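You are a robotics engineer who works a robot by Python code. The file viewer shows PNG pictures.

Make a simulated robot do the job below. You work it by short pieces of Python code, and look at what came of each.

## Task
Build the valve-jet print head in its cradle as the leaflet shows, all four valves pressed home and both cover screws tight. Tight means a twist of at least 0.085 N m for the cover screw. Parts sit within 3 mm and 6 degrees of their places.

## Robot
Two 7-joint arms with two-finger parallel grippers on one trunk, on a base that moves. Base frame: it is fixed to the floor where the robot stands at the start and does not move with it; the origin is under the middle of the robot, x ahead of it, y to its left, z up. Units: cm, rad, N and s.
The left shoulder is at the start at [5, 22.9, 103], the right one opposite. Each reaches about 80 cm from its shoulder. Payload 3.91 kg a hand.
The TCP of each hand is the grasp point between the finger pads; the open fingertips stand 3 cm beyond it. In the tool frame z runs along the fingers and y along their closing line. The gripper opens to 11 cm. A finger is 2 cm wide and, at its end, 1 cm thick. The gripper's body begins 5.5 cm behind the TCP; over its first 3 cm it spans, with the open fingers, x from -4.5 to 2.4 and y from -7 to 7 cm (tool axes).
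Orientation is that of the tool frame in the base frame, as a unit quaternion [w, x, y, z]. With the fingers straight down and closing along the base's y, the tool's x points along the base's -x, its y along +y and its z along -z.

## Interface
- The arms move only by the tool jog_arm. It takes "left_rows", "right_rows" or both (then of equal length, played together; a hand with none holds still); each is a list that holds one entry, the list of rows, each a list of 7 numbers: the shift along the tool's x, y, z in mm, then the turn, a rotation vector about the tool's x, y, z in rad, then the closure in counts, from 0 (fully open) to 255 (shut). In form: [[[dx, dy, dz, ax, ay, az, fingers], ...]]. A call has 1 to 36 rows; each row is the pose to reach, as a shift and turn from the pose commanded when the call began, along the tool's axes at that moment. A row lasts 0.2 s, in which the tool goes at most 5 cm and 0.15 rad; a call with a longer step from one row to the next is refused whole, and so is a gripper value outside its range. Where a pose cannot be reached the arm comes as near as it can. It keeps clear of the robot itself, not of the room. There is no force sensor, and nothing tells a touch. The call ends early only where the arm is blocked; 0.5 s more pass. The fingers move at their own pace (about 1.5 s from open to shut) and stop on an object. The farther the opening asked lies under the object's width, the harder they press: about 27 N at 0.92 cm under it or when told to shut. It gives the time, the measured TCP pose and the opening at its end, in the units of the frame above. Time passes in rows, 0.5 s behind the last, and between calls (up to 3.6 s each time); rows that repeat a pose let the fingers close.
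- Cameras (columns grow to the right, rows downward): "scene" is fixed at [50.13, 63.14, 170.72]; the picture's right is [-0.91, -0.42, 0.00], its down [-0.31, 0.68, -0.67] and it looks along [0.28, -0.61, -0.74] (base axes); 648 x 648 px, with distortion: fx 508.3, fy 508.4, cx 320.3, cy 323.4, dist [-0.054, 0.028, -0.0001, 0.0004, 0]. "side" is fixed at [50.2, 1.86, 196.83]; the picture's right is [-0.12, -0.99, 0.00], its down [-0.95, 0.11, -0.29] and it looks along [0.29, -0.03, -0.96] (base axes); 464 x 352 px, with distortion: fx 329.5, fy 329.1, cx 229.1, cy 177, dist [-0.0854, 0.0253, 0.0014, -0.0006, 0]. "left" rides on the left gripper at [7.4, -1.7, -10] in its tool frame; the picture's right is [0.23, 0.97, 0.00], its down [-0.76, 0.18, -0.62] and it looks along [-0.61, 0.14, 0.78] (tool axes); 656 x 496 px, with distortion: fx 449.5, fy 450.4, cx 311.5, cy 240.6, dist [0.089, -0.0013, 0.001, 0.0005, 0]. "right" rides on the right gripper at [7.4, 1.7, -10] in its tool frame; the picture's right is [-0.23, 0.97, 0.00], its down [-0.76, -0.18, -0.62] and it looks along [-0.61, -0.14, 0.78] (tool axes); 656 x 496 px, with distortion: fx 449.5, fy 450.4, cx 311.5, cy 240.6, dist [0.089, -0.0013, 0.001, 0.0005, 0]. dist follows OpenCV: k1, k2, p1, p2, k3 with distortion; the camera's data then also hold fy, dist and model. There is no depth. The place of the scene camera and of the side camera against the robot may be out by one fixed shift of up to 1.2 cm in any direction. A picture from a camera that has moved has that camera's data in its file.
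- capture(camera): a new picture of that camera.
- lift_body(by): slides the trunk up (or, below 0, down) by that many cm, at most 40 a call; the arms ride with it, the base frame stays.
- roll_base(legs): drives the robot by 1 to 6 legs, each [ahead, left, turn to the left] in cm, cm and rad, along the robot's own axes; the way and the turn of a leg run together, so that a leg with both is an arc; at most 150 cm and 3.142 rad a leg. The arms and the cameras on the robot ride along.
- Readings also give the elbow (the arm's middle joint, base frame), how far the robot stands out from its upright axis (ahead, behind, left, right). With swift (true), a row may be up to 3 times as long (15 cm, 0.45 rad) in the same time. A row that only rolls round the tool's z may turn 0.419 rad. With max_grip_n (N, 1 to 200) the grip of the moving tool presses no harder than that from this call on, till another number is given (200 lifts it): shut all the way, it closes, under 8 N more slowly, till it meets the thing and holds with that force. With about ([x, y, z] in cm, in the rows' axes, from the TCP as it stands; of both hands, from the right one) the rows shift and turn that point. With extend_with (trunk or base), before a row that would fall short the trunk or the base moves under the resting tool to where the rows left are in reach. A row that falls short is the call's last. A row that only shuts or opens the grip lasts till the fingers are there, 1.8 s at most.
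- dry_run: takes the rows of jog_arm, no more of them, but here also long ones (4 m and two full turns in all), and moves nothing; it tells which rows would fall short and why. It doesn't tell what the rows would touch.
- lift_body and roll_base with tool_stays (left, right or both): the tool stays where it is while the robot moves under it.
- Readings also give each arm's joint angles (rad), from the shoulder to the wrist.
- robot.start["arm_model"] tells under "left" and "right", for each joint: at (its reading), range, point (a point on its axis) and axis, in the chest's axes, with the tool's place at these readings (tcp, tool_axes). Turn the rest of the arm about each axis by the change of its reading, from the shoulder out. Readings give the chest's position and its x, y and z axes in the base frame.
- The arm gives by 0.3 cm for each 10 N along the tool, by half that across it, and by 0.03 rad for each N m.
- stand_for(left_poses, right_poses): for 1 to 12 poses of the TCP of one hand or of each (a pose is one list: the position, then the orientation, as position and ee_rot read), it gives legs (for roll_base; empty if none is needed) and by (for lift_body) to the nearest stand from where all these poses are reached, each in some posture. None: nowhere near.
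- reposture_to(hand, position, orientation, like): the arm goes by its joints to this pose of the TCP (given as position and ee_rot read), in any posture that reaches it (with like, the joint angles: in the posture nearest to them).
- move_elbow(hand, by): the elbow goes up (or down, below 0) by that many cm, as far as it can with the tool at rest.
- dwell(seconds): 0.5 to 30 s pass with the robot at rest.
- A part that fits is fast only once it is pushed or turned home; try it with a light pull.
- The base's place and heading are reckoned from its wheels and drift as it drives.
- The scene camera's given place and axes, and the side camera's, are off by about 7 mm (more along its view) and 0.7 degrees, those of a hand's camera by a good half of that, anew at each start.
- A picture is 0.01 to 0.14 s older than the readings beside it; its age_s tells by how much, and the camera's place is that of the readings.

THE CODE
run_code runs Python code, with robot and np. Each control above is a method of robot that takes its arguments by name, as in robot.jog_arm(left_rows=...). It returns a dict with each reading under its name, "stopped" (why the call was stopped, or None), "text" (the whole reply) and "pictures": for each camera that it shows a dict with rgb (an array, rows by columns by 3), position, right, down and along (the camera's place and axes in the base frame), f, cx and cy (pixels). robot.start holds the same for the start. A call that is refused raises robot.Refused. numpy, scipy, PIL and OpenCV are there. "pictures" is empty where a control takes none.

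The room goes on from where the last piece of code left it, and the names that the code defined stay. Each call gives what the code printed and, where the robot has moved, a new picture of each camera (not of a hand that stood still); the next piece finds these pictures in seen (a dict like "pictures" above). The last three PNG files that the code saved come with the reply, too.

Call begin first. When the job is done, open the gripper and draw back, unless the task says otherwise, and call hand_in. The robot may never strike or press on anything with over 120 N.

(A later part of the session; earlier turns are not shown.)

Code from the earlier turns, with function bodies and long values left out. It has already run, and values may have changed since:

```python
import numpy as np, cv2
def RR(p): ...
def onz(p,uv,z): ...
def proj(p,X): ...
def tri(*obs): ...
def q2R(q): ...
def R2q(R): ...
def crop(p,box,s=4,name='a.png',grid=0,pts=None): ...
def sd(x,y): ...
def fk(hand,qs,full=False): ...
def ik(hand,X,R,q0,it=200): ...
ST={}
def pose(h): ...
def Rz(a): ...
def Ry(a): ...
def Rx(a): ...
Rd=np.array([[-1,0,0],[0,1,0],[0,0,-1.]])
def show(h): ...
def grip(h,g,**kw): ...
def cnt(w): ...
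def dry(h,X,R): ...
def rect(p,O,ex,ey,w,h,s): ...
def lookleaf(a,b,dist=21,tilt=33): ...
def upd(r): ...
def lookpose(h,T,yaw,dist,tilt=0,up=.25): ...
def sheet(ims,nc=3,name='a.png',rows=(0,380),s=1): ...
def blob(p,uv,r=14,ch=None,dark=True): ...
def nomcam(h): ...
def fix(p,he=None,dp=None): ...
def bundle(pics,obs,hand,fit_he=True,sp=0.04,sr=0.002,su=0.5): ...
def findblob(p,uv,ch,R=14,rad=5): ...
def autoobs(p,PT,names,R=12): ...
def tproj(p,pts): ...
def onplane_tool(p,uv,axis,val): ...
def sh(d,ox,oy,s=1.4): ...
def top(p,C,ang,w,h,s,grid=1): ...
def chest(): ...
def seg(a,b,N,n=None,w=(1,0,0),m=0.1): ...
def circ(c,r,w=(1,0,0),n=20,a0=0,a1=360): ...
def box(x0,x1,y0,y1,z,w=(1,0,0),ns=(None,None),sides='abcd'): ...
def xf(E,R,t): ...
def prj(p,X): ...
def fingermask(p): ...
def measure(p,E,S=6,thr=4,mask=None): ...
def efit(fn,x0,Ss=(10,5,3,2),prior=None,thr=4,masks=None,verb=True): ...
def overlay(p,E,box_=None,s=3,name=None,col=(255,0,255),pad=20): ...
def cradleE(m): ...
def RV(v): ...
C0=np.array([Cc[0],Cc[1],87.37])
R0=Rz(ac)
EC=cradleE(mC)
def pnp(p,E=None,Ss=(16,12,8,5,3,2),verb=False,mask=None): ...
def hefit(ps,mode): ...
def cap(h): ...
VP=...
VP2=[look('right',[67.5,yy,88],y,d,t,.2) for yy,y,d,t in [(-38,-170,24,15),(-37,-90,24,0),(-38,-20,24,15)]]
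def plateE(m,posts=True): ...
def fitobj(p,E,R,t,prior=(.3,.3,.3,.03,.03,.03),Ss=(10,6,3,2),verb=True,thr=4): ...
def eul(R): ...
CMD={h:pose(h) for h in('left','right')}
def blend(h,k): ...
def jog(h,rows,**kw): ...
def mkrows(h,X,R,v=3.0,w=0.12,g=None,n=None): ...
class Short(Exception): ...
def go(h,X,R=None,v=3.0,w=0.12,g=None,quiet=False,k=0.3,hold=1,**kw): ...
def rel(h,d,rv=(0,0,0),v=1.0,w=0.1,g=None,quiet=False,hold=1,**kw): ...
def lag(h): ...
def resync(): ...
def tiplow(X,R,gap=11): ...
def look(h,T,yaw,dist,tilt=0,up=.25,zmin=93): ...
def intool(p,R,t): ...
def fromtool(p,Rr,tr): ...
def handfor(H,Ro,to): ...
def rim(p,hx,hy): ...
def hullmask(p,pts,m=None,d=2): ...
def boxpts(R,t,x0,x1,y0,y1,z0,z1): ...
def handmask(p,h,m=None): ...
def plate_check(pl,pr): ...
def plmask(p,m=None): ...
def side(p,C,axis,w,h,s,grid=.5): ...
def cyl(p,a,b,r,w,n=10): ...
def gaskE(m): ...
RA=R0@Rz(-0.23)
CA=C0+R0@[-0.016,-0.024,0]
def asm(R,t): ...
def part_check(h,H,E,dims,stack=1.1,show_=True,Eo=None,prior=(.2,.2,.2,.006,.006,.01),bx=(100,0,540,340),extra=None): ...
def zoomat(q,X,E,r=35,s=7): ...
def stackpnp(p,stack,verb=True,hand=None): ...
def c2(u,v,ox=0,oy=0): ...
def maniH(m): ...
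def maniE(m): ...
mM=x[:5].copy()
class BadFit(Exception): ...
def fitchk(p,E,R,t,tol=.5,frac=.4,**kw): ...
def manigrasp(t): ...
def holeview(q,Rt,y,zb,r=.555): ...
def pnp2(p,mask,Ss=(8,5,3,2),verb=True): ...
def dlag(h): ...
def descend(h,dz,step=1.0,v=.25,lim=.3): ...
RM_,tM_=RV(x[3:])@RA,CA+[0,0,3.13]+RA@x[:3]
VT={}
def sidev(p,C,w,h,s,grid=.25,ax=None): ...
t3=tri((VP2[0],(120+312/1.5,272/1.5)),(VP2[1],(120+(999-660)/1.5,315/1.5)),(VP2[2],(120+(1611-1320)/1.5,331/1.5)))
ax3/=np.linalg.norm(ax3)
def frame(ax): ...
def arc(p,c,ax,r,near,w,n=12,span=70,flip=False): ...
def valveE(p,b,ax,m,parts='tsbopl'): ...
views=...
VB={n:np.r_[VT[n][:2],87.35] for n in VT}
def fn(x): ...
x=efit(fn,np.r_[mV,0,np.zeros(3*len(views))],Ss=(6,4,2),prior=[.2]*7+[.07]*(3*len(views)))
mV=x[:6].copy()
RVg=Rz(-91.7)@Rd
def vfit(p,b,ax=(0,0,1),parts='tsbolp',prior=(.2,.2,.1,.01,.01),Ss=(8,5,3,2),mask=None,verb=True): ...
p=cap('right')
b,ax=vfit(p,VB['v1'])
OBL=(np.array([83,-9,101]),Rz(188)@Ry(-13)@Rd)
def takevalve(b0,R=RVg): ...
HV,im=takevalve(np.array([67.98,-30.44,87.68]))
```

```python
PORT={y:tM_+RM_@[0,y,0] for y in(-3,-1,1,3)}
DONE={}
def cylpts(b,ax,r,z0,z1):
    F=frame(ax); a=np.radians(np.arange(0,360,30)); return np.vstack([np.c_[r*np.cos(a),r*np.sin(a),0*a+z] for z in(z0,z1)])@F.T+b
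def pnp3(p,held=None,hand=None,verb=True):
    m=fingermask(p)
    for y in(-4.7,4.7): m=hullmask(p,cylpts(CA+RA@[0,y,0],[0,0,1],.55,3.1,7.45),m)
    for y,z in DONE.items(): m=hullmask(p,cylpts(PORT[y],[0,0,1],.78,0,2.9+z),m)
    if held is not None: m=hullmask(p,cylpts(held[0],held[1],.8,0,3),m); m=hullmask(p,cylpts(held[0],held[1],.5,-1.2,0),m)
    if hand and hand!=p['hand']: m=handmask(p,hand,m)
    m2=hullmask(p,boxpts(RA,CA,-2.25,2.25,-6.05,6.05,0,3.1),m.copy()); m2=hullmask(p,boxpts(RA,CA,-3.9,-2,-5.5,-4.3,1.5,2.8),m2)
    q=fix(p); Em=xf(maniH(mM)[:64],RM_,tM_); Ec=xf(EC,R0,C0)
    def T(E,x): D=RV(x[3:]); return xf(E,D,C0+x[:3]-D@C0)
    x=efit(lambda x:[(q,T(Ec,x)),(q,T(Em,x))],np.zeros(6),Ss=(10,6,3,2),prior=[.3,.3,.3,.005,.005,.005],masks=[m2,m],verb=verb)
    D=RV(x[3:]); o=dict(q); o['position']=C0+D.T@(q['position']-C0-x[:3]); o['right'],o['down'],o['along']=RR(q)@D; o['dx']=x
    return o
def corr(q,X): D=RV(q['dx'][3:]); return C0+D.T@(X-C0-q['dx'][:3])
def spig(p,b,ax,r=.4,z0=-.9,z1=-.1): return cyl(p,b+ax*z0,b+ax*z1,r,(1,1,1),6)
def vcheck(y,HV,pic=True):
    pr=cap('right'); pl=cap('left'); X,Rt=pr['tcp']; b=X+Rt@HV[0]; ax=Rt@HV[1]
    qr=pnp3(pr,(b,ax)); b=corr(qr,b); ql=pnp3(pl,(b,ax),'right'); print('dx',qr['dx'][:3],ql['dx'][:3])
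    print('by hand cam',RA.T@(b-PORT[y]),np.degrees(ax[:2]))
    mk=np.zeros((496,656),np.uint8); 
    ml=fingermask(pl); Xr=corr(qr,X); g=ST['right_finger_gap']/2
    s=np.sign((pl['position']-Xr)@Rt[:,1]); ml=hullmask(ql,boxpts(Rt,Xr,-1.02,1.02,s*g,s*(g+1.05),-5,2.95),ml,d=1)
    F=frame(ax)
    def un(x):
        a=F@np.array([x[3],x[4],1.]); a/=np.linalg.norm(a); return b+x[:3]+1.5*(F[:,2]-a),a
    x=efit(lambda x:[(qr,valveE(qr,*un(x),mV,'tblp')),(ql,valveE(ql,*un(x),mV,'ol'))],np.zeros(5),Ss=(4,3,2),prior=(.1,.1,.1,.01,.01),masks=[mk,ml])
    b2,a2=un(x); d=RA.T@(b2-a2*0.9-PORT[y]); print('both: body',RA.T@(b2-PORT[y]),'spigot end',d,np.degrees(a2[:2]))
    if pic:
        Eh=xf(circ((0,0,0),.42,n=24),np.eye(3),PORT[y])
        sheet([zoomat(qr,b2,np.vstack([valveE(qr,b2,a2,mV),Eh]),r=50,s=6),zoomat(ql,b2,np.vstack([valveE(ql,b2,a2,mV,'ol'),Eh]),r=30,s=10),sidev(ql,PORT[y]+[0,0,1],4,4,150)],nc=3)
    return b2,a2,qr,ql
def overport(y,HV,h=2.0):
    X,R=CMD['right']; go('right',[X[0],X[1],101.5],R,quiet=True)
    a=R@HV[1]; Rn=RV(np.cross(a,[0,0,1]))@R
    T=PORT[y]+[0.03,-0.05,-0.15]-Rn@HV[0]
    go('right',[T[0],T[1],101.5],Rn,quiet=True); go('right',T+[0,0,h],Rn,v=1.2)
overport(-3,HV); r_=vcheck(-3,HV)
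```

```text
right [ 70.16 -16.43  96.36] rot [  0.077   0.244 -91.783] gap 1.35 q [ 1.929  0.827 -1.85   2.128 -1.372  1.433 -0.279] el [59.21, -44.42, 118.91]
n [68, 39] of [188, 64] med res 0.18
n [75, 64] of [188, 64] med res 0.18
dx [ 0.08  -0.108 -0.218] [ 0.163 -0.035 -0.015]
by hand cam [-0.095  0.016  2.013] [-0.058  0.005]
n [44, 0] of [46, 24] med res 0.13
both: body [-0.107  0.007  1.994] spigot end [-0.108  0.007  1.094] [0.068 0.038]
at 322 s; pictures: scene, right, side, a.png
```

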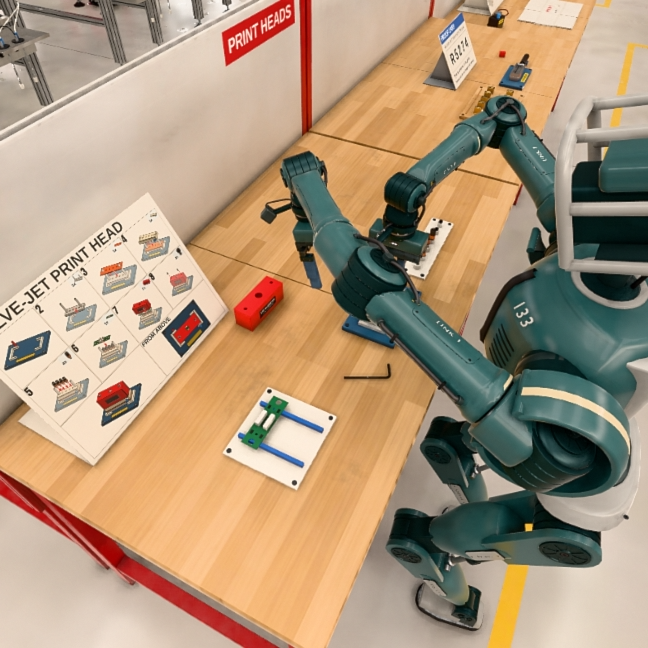

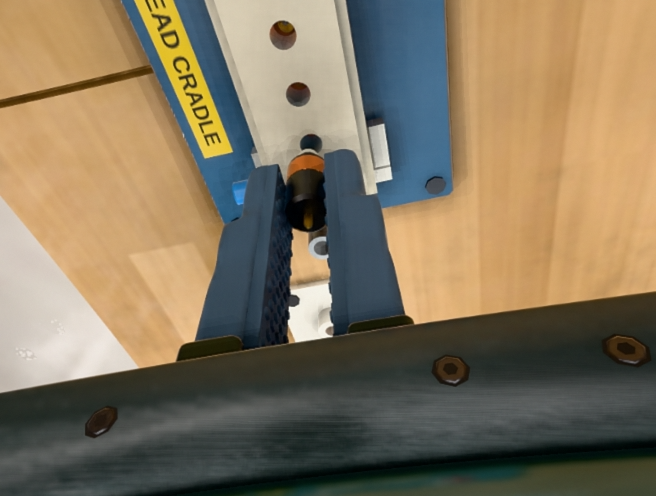

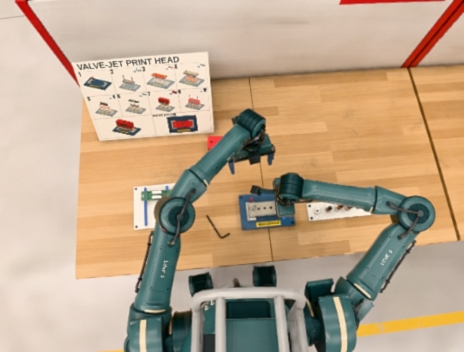

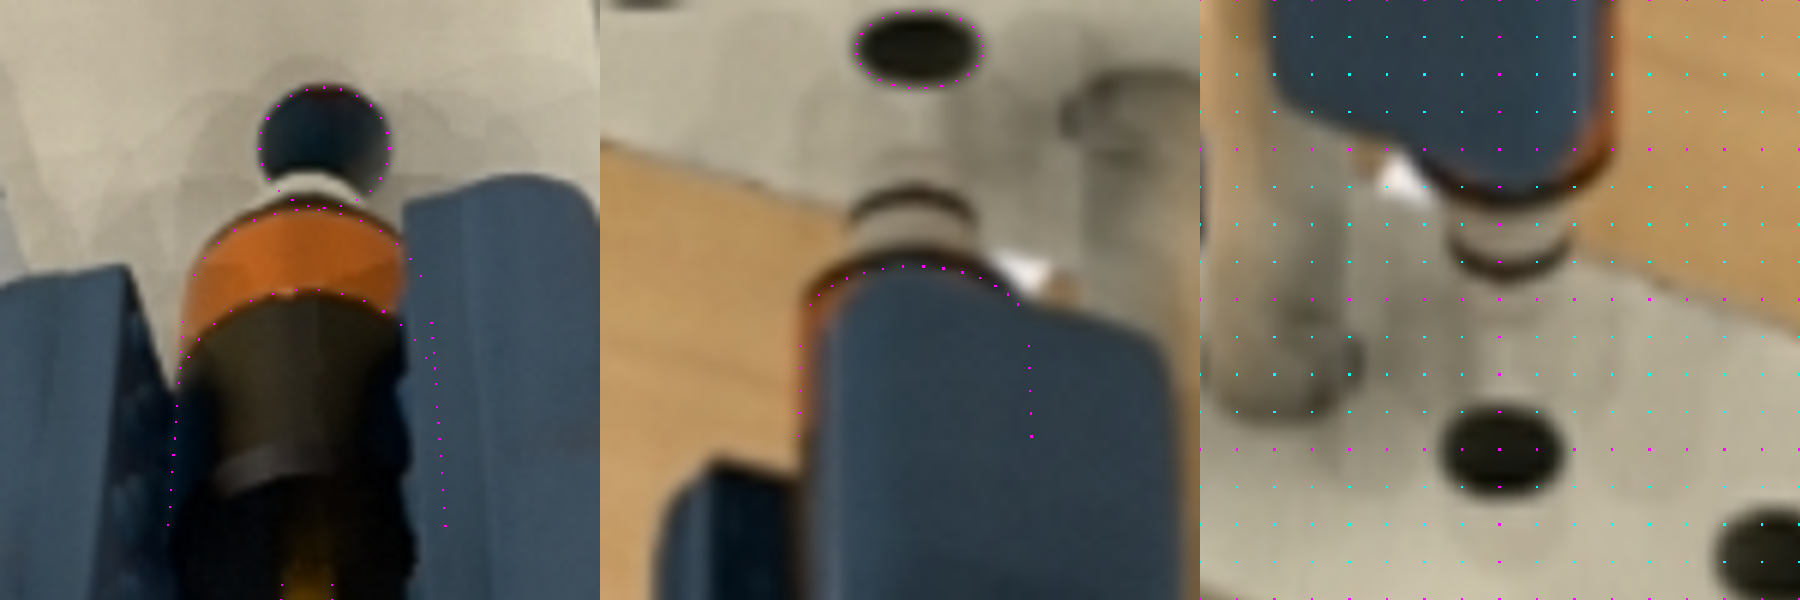

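```python
d=r_[0]-r_[1]*.9-PORT[-3]
rel('right',[-d[0],-d[1],-0.8],v=.3)
r_=vcheck(-3,HV)
```

```text
right at [ 70.26 -16.45  95.53] meas-cmd [-0.061  0.002 -0.086] [-0.01  0.13 -0.06] gap 1.35
n [68, 32] of [188, 64] med res 0.15
n [75, 48] of [188, 64] med res 0.17
dx [-0.007 -0.082 -0.253] [ 0.171 -0.04  -0.003]
by hand cam [-0.012 -0.022  1.208] [ 0.037 -0.031]
n [44, 2] of [46, 24] med res 0.17
both: body [-0.038 -0.04   1.16 ] spigot end [-0.044 -0.04   0.26 ] [ 0.391 -0.045]
at 323 s; pictures: scene, right, side, a.png
```

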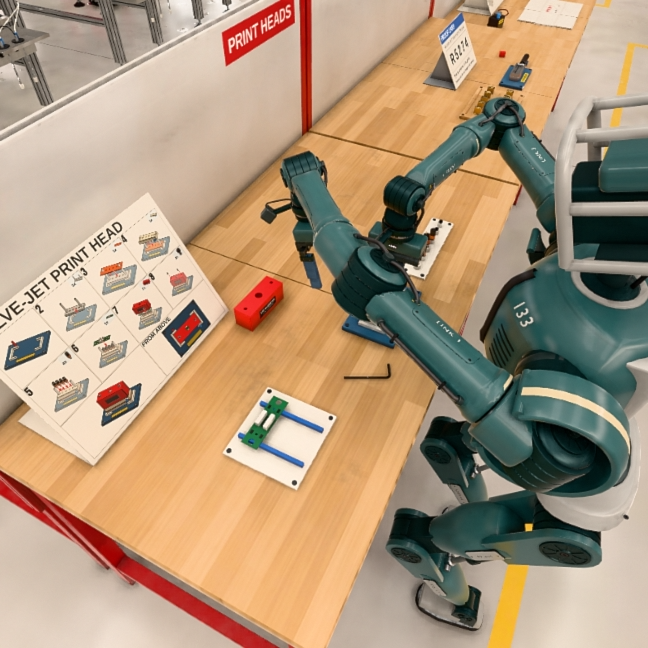

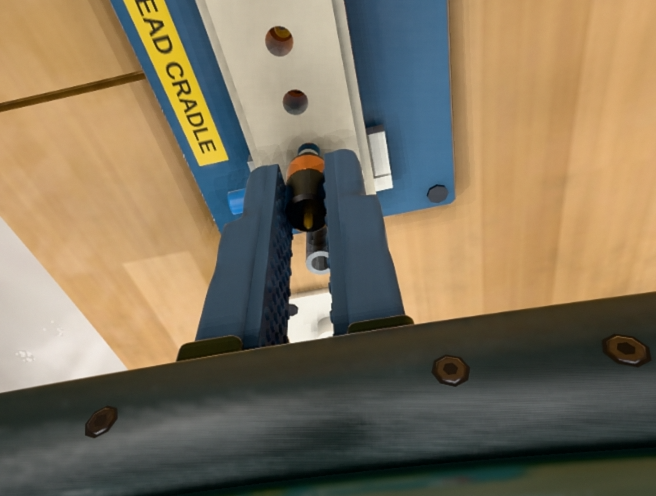

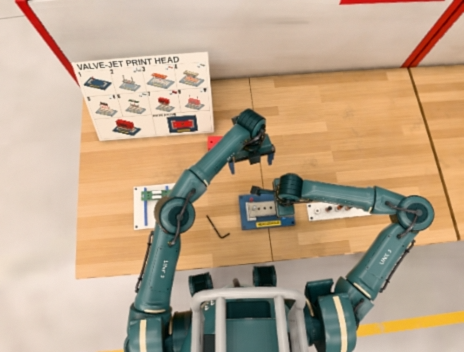

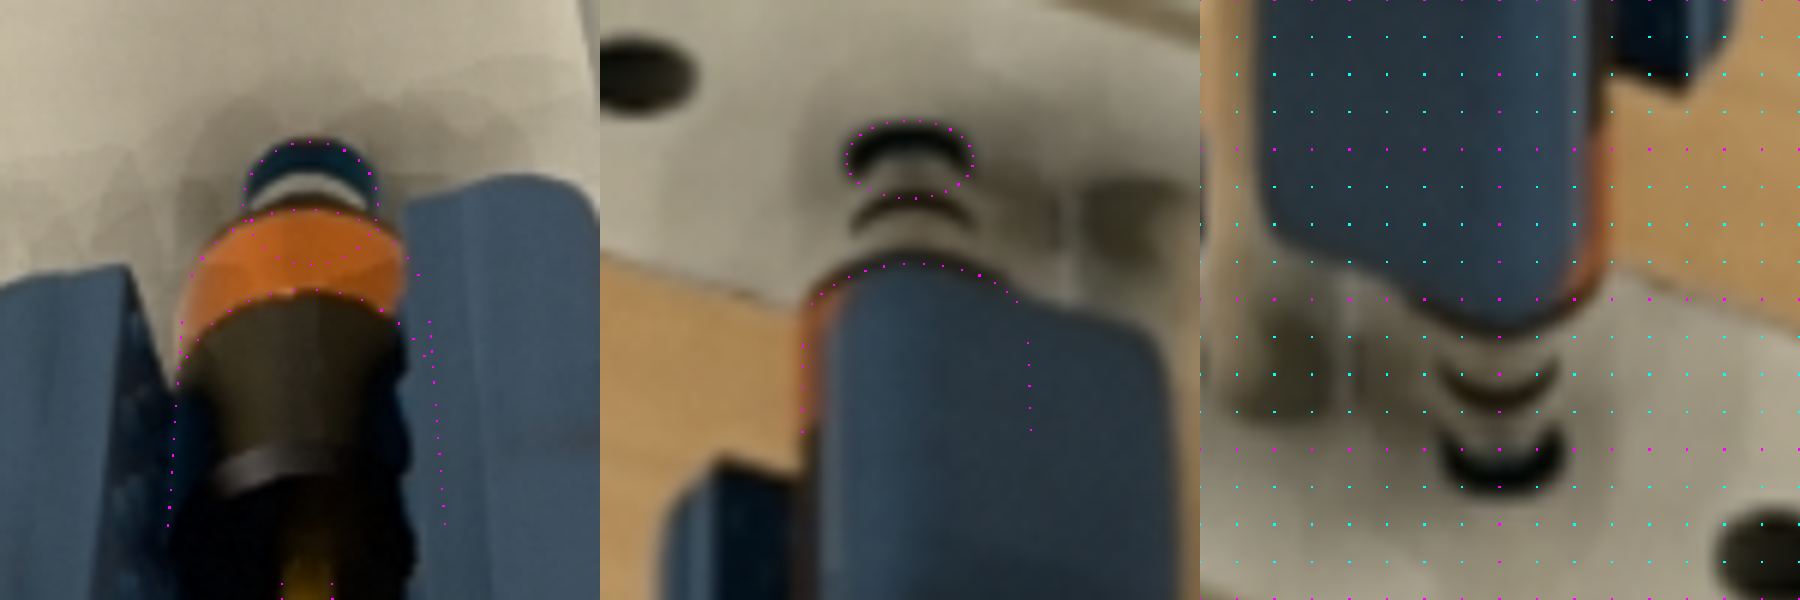

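```python
rel('right',[.02,.025,0],quiet=True)
rel('right',[0,0,-0.6],v=.1); r_=vcheck(-3,HV,False)
if (r_[0]-PORT[-3])[2]<.8:
    rel('right',[0,0,-0.6],v=.1); r_=vcheck(-3,HV)
```

```text
right at [ 70.39 -16.48  95.14] meas-cmd [ 0.049 -0.053  0.124] [-0.1   0.05 -0.06] gap 1.35
n [68, 32] of [188, 64] med res 0.23
n [76, 48] of [188, 64] med res 0.16
dx [ 0.052 -0.118 -0.21 ] [ 0.161 -0.034 -0.042]
by hand cam [0.041 0.026 0.827] [-0.018  0.097]
n [44, 3] of [46, 24] med res 0.18
both: body [0.013 0.016 0.793] spigot end [ 0.011  0.013 -0.107] [0.158 0.141]
right at [ 70.43 -16.43  94.79] meas-cmd [ 0.089 -0.003  0.374] [-0.1  -0.11 -0.06] gap 1.35
n [69, 32] of [188, 64] med res 0.24
n [73, 48] of [188, 64] med res 0.18
dx [ 0.053 -0.103 -0.25 ] [0.144 0.01  0.049]
by hand cam [0.044 0.022 0.514] [-0.179  0.101]
n [45, 0] of [46, 24] med res 0.18
both: body [0.006 0.    0.458] spigot end [ 0.004  0.    -0.442] [0.104 0.017]
at 326 s; pictures: scene, right, side, a.png
```

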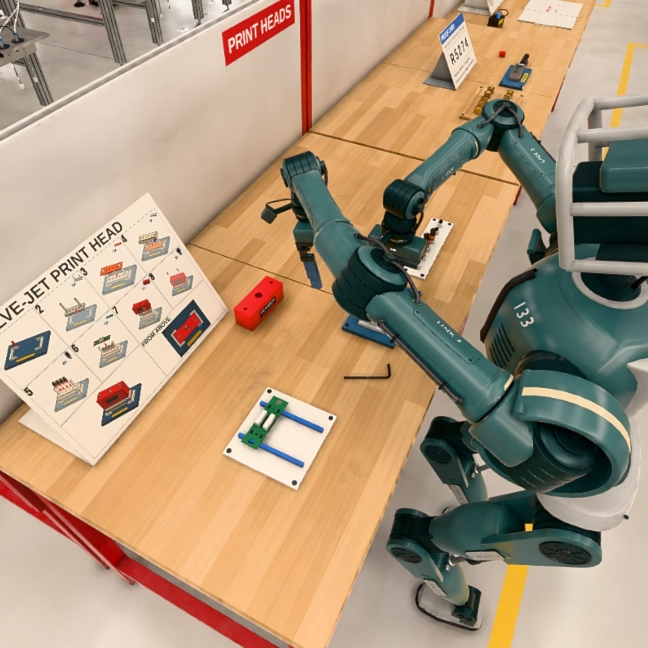

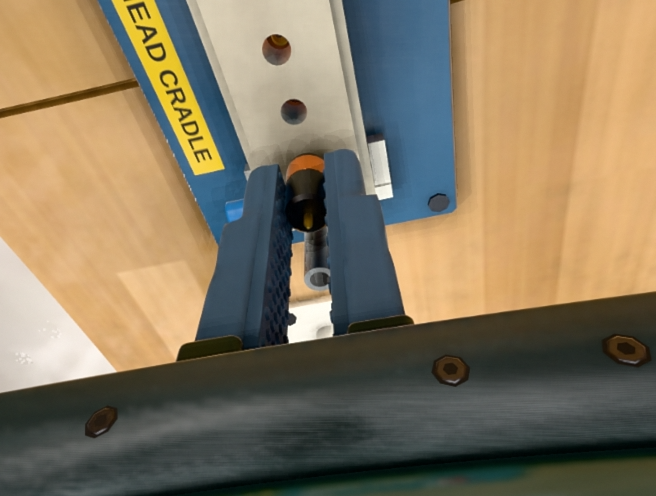

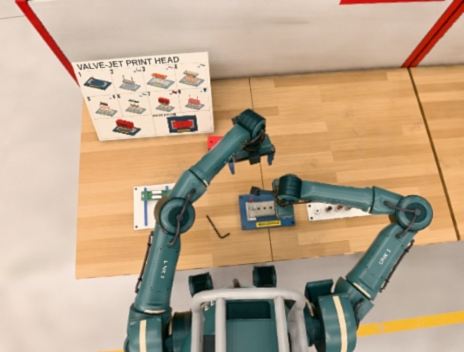

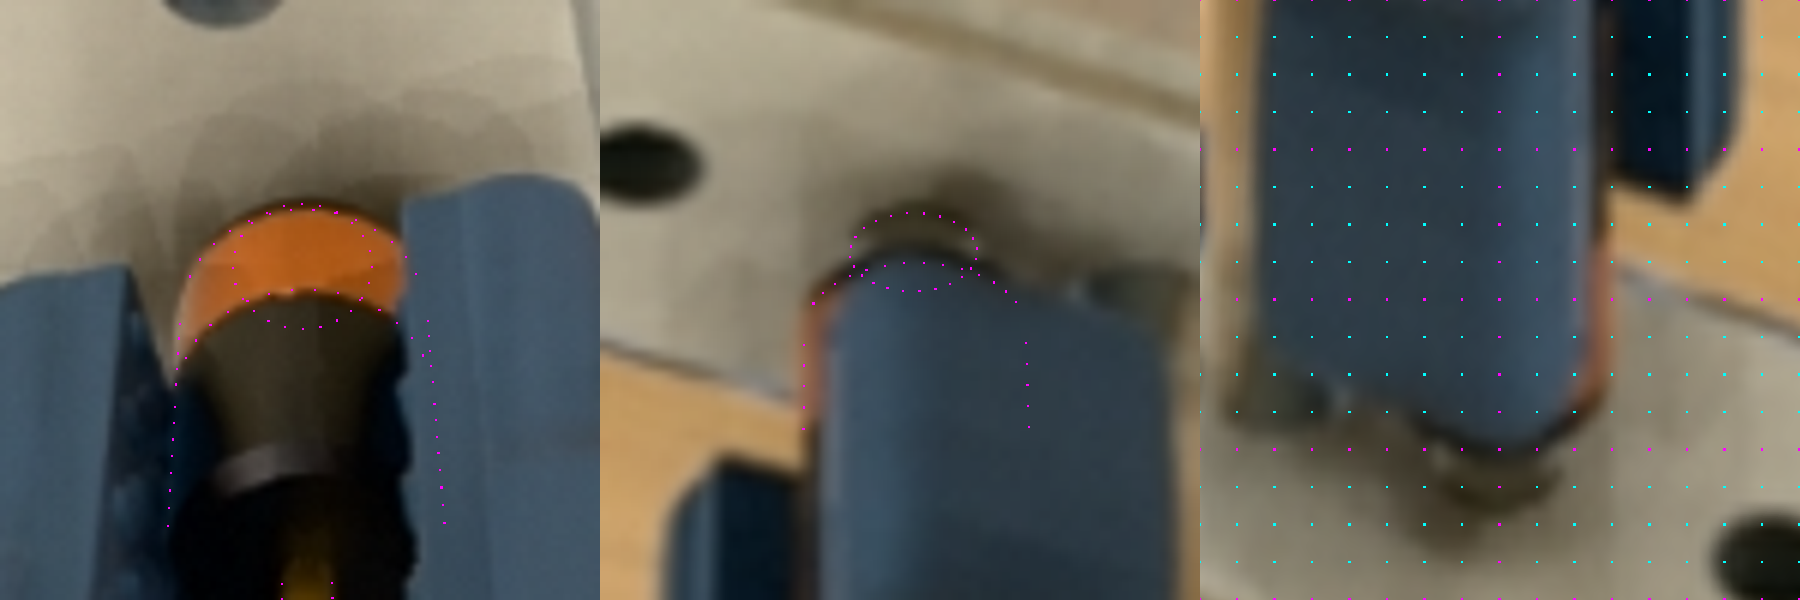

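```python
for i in range(3):
    rel('right',[0,0,-0.3],v=.1); r_=vcheck(-3,HV)
```

```text
right at [ 70.35 -16.29  94.46] meas-cmd [0.009 0.137 0.344] [-0.1  -0.11 -0.06] gap 1.35
n [70, 32] of [188, 64] med res 0.26
n [73, 48] of [188, 64] med res 0.17
dx [ 0.006 -0.007 -0.341] [0.141 0.015 0.045]
by hand cam [0.051 0.031 0.211] [-0.146  0.1  ]
n [44, 0] of [46, 24] med res 0.18
both: body [0.008 0.011 0.166] spigot end [ 0.005  0.011 -0.734] [ 0.185 -0.013]
right at [ 70.37 -16.36  94.45] meas-cmd [0.029 0.067 0.634] [-0.1  -0.11 -0.06] gap 1.35
n [70, 32] of [188, 64] med res 0.26
n [73, 48] of [188, 64] med res 0.20
dx [ 0.1   -0.102 -0.274] [0.126 0.012 0.044]
by hand cam [0.051 0.032 0.071] [-0.24   0.055]
n [44, 0] of [46, 24] med res 0.14
both: body [0.018 0.022 0.047] spigot end [ 0.019  0.022 -0.853] [-0.053 -0.005]
right at [ 70.36 -16.36  94.44] meas-cmd [0.019 0.067 0.924] [-0.19 -0.52 -0.22] gap 1.35
n [70, 32] of [188, 64] med res 0.27
n [74, 48] of [188, 64] med res 0.19
dx [ 0.055 -0.067 -0.179] [0.124 0.015 0.04 ]
by hand cam [0.052 0.03  0.057] [-0.511  0.132]
n [45, 0] of [46, 24] med res 0.15
both: body [0.021 0.022 0.041] spigot end [ 0.025  0.021 -0.859] [-0.238  0.073]
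at 329 s; pictures: scene, right, side, a.png
```

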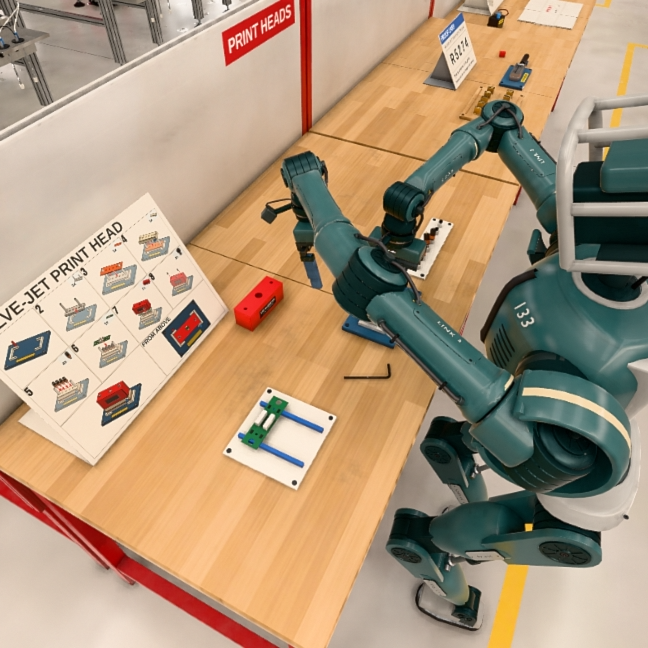

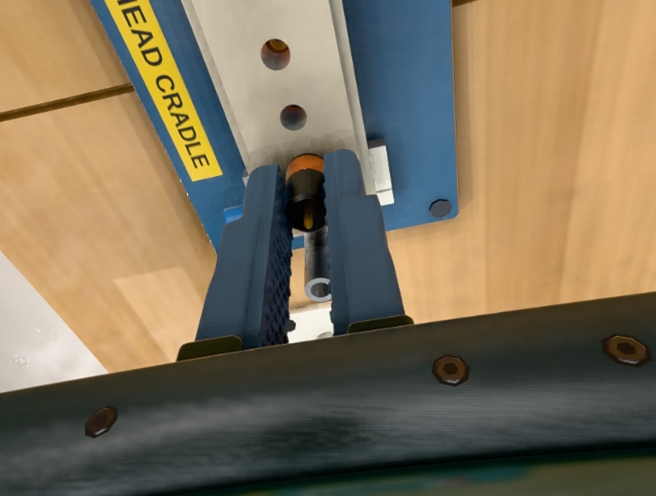

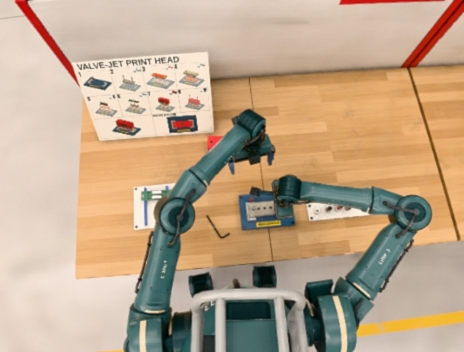

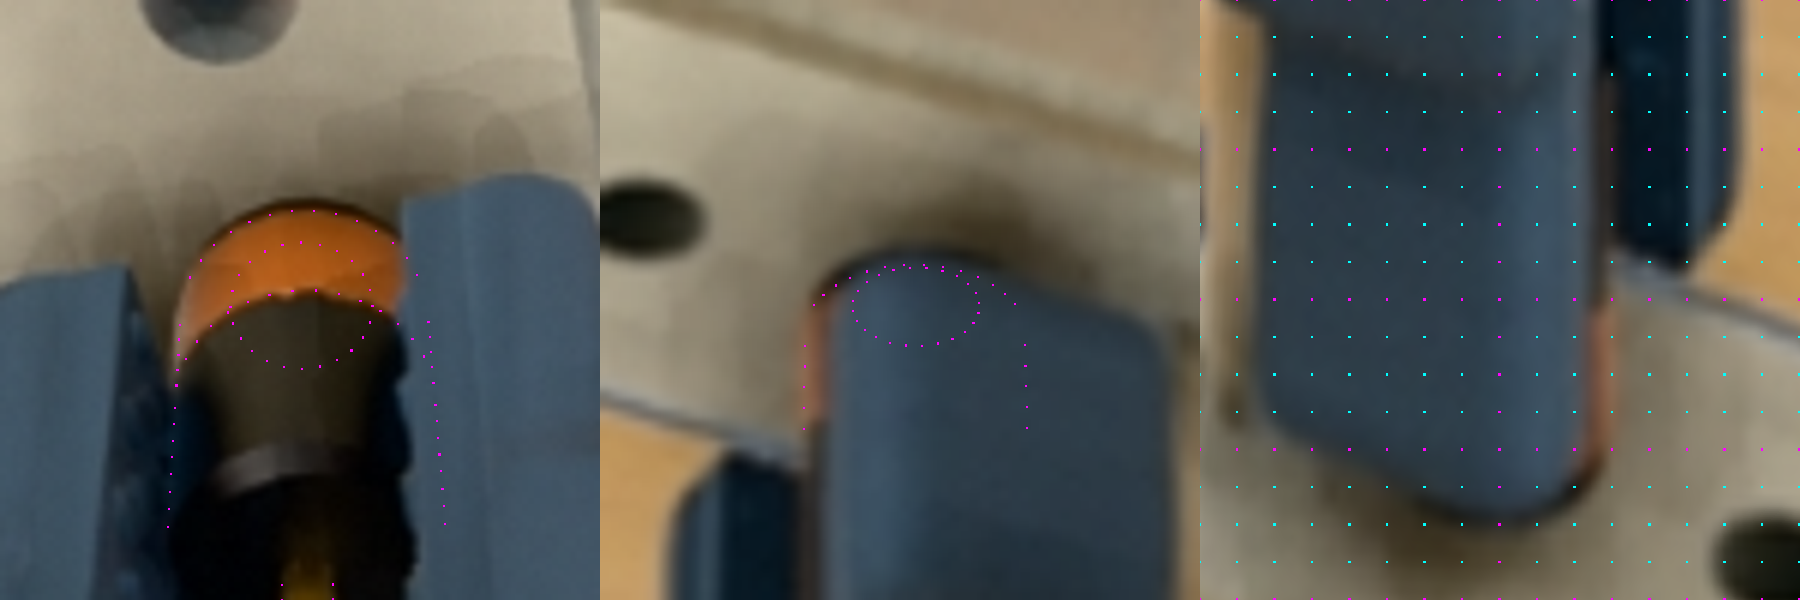

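```python
def leavevalve(y):
    rel('right',[0,0,max(0,dlag('right')[2])],v=.3,quiet=True)
    grip('right',cnt(3.0))
    rel('right',[0,0,7],v=1.5,quiet=True); DONE[y]=0
    qr=pnp3(cap('right')); ql=pnp3(cap('left'),hand='right')
    b,ax=vfit([qr,ql],PORT[y],parts='tsbolp',prior=(.05,.05,.2,.01,.01),Ss=(4,3,2)); print('seated',RA.T@(b-PORT[y]),np.degrees(ax[:2]))
    return sidev(ql,PORT[y]+[0,0,1],6,6,100)
im=leavevalve(-3); im.save('a.png')
```

```text
right gap 3.08
n [63, 22] of [188, 64] med res 0.14
n [75, 48] of [188, 64] med res 0.17
n [66, 72] of [72, 72] med res 0.19
seated [0.023 0.008 0.043] [-0.149 -0.266]
at 332 s; pictures: scene, right, side, a.png
```

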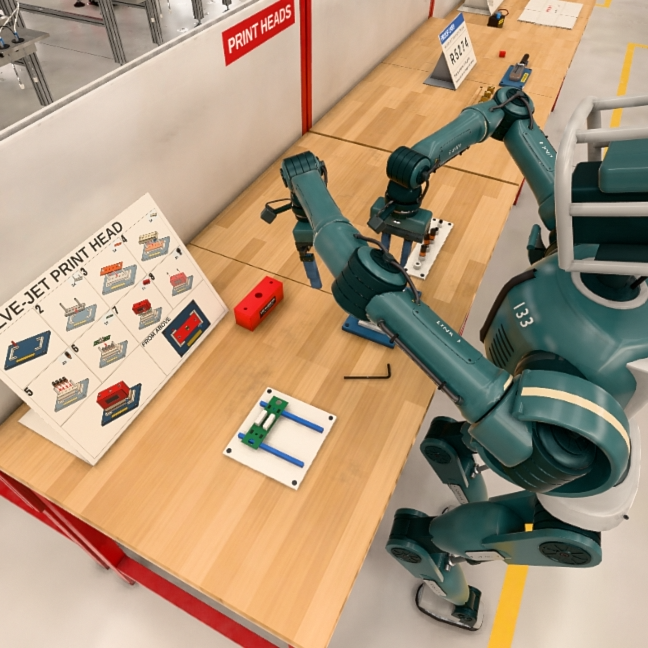

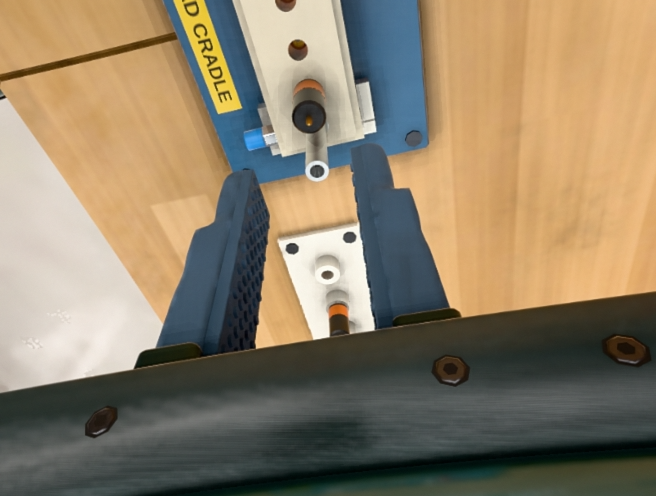

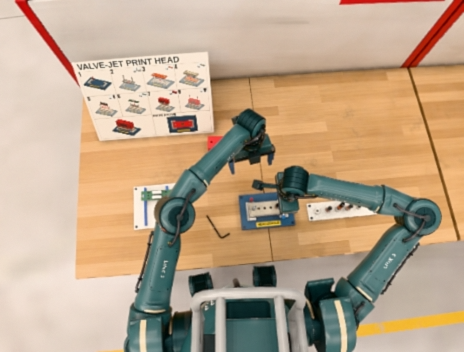

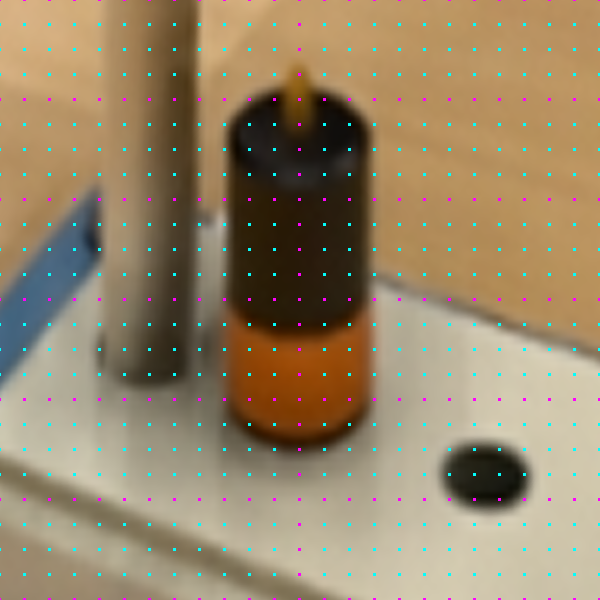

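```python
def lineup(y,HV):
    overport(y,HV); r_=vcheck(y,HV,False)
    d=r_[0]-r_[1]*.9-PORT[y]; assert np.abs(d[:2]).max()<.35 and .7<d[2]<1.5,d
    rel('right',[-d[0],-d[1],-(d[2]-.28)],v=.3,quiet=True)
    return vcheck(y,HV)
go('right',[68,-34,101.5],RVg,quiet=True)
HV,im=takevalve(VB['v2']+[-.02,0,.04])
r_=lineup(-1,HV)
```

```text
n [68] of [72] med res 0.25
right at [ 67.96 -33.98  91.75] meas-cmd [0.079 0.036 0.031] [ 0.01  0.49 -0.08] gap 3.08
n [67] of [72] med res 0.25
in tool before [0.005 0.041 4.121]
right gap 1.35
right at [ 67.86 -33.95  93.64] meas-cmd [-0.021  0.066 -0.079] [ 0.01  0.49 -0.08] gap 1.35
n [43] of [46] med res 0.14
in tool (array([0.014, 0.006, 4.089]), array([ 0.002,  0.004, -1.   ]))
right [ 70.23 -14.6   96.31] rot [  0.082  -0.08  -91.783] gap 1.35 q [ 1.864  0.766 -1.791  2.105 -1.396  1.456 -0.229] el [60.79, -42.88, 118.55]
n [80, 40] of [188, 64] med res 0.22
n [76, 48] of [188, 64] med res 0.18
dx [ 0.    -0.145 -0.36 ] [ 0.159  0.046 -0.044]
by hand cam [-0.028 -0.064  2.104] [0.177 0.21 ]
n [45, 0] of [46, 24] med res 0.16
both: body [-0.042 -0.079  2.078] spigot end [-0.044 -0.085  1.178] [0.116 0.396]
n [79, 29] of [188, 64] med res 0.17
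n [76, 32] of [188, 64] med res 0.15
dx [ 0.04  -0.089 -0.253] [ 0.176  0.044 -0.027]
by hand cam [-0.036  0.051  1.213] [0.152 0.208]
n [44, 0] of [46, 24] med res 0.17
both: body [-0.053  0.029  1.16 ] spigot end [-0.055  0.025  0.26 ] [0.132 0.236]
at 345 s; pictures: scene, right, side, a.png
```

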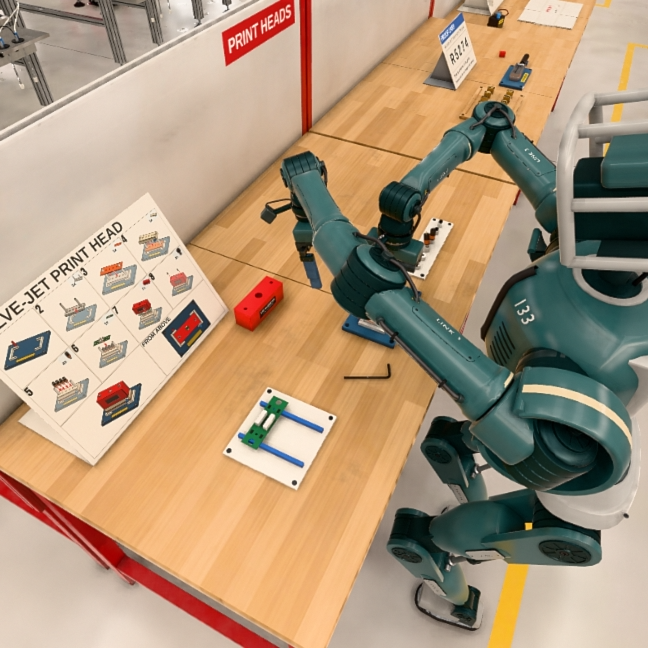

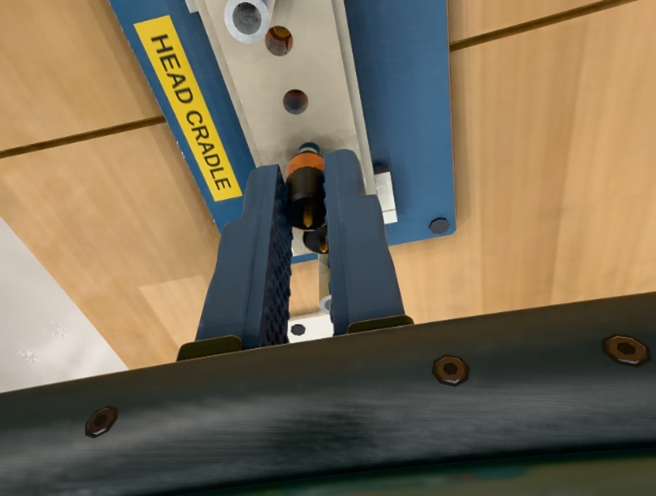

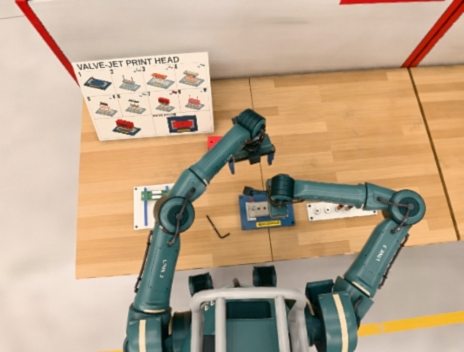

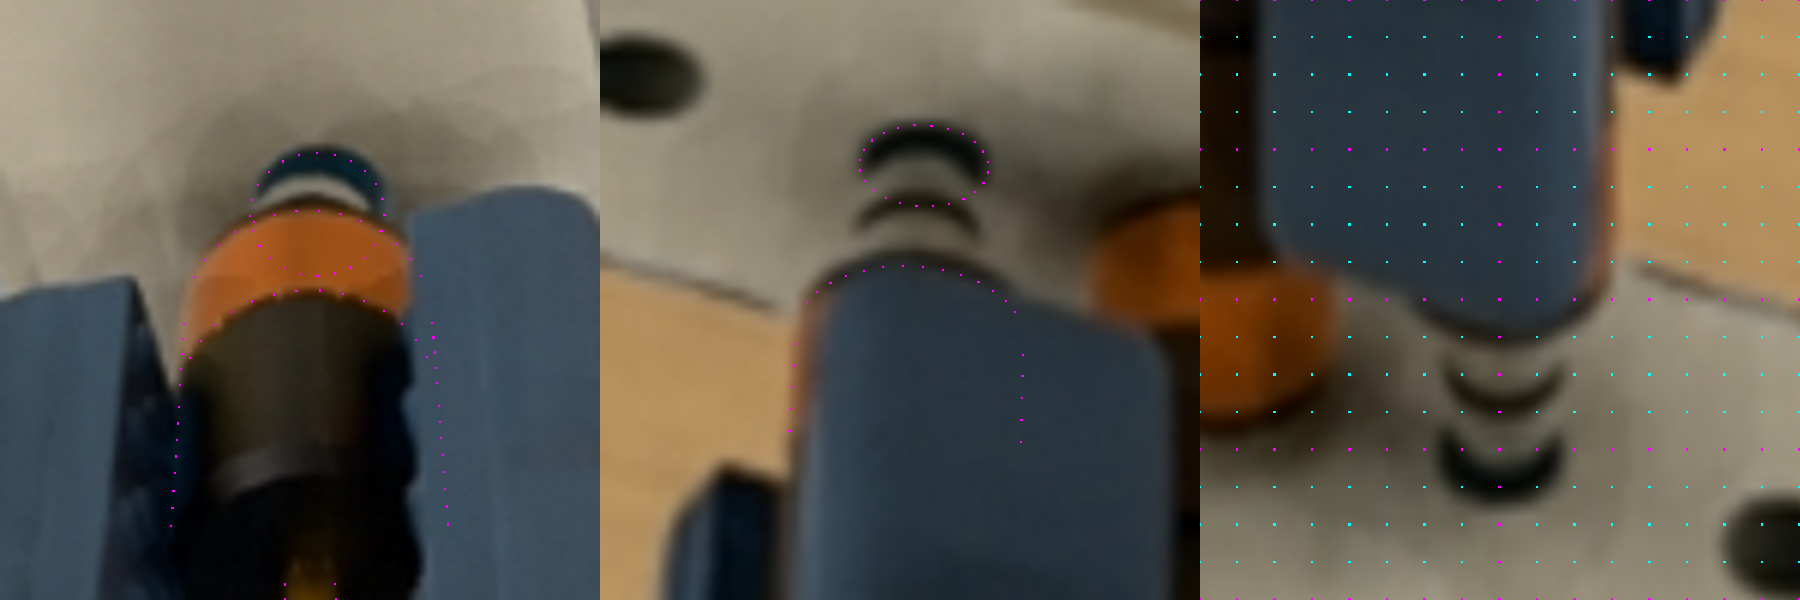

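```python
def press(y,HV,r_):
    d=r_[0]-r_[1]*.9-PORT[y]
    rel('right',[-d[0]*.85,-d[1]*.85,0],quiet=True)
    rel('right',[0,0,-0.6],v=.1); rel('right',[0,0,-0.5],v=.1); r_=vcheck(y,HV,False)
    if (r_[0]-PORT[y])[2]>.7: print('not entering'); vcheck(y,HV); return False
    for i in range(4):
        rel('right',[0,0,-0.3],v=.1)
        if dlag('right')[2]>.75: break
    r_=vcheck(y,HV,False)
    return (r_[0]-PORT[y])[2]<.12
if press(-1,HV,r_): leavevalve(-1).save('a.png')
```

```text
right at [ 70.43 -14.42  95.14] meas-cmd [0.062 0.047 0.221] [-0.15  0.1  -0.06] gap 1.35
right at [ 70.34 -14.35  94.82] meas-cmd [-0.028  0.117  0.401] [-0.31 -0.06 -0.06] gap 1.35
n [76, 29] of [188, 64] med res 0.20
n [74, 32] of [188, 64] med res 0.14
dx [-0.05  -0.083 -0.254] [0.199 0.06  0.047]
by hand cam [0.025 0.043 0.521] [0.028 0.312]
n [43, 0] of [46, 24] med res 0.12
both: body [0.009 0.02  0.465] spigot end [ 0.009  0.014 -0.435] [0.028 0.392]
right at [ 70.4  -14.49  94.58] meas-cmd [ 0.032 -0.023  0.461] [ 0.02  0.09 -0.06] gap 1.35
right at [ 70.34 -14.38  94.38] meas-cmd [-0.028  0.087  0.561] [-0.07 -0.15 -0.06] gap 1.35
right at [ 70.34 -14.38  94.37] meas-cmd [-0.028  0.087  0.851] [-0.07 -0.31  0.1 ] gap 1.35
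n [74, 30] of [188, 64] med res 0.22
n [70, 32] of [188, 64] med res 0.17
dx [ 0.046 -0.058 -0.273] [0.099 0.053 0.064]
by hand cam [0.032 0.04  0.063] [-0.227  0.119]
n [41, 0] of [46, 24] med res 0.16
both: body [0.013 0.019 0.02 ] spigot end [ 0.017  0.016 -0.88 ] [-0.224  0.238]
right gap 3.05
n [65, 23] of [188, 64] med res 0.12
n [76, 32] of [188, 64] med res 0.17
n [63, 72] of [72, 72] med res 0.19
seated [0.025 0.003 0.045] [-0.007 -0.096]
at 355 s; pictures: scene, right, side, a.png
```

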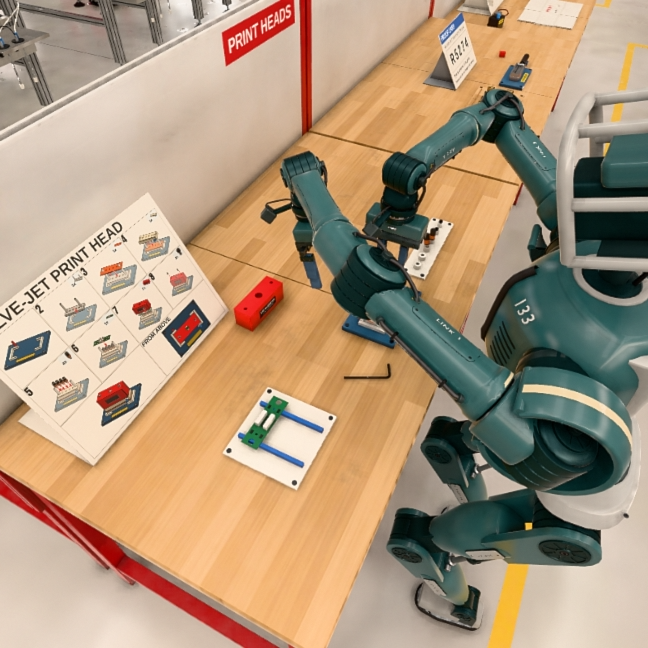

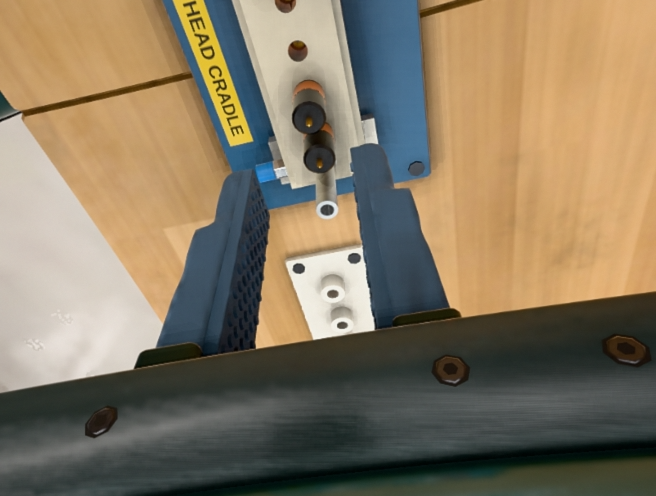

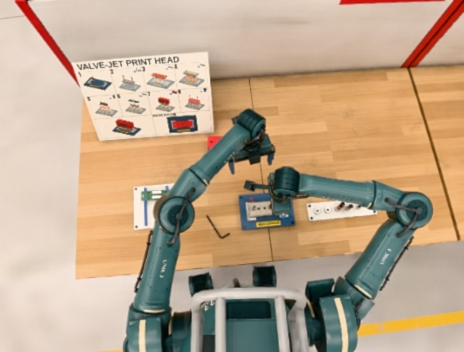

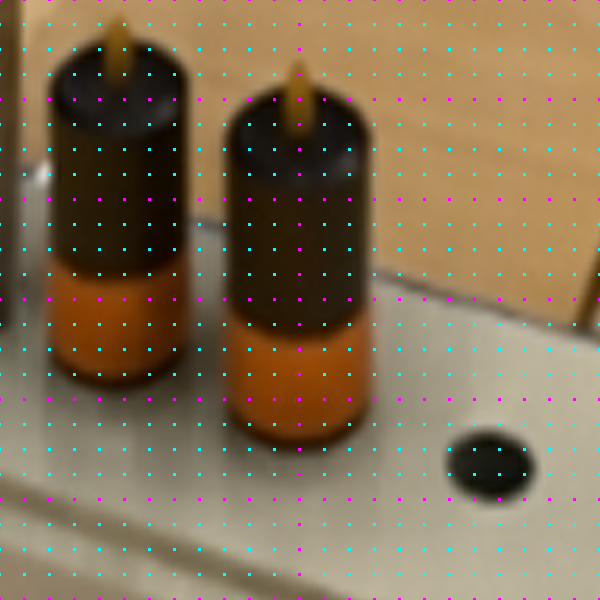

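```python
go('right',[68,-36,101],RVg,g=cnt(5),quiet=True)
W=[]
for X,y,t in [([68.3,-36.5,97.5],-91.7,0),([66.5,-37,97.5],-40,10),([70.5,-38,97.5],-150,10)]:
    go('right',X,Rz(y)@Ry(-t)@Rd,quiet=True); W.append(cap('right'))
b3,a3=vfit(W,t3[0]-ax3*3.35,ax3,prior=(.3,.3,.3,.1,.1)); print(b3,a3,np.degrees(np.arccos(a3[2])))
sheet([zoomat(p,b3+a3*1.2,valveE(p,b3,a3,mV),r=60,s=5) for p in W],nc=3)
```

```text
n [72, 70, 70] of [72, 72, 72] med res 0.33
[ 67.968 -37.819  88.225] [ 0.305 -0.306  0.902] 25.578283294874563
at 364 s; pictures: scene, right, side, a.png
```

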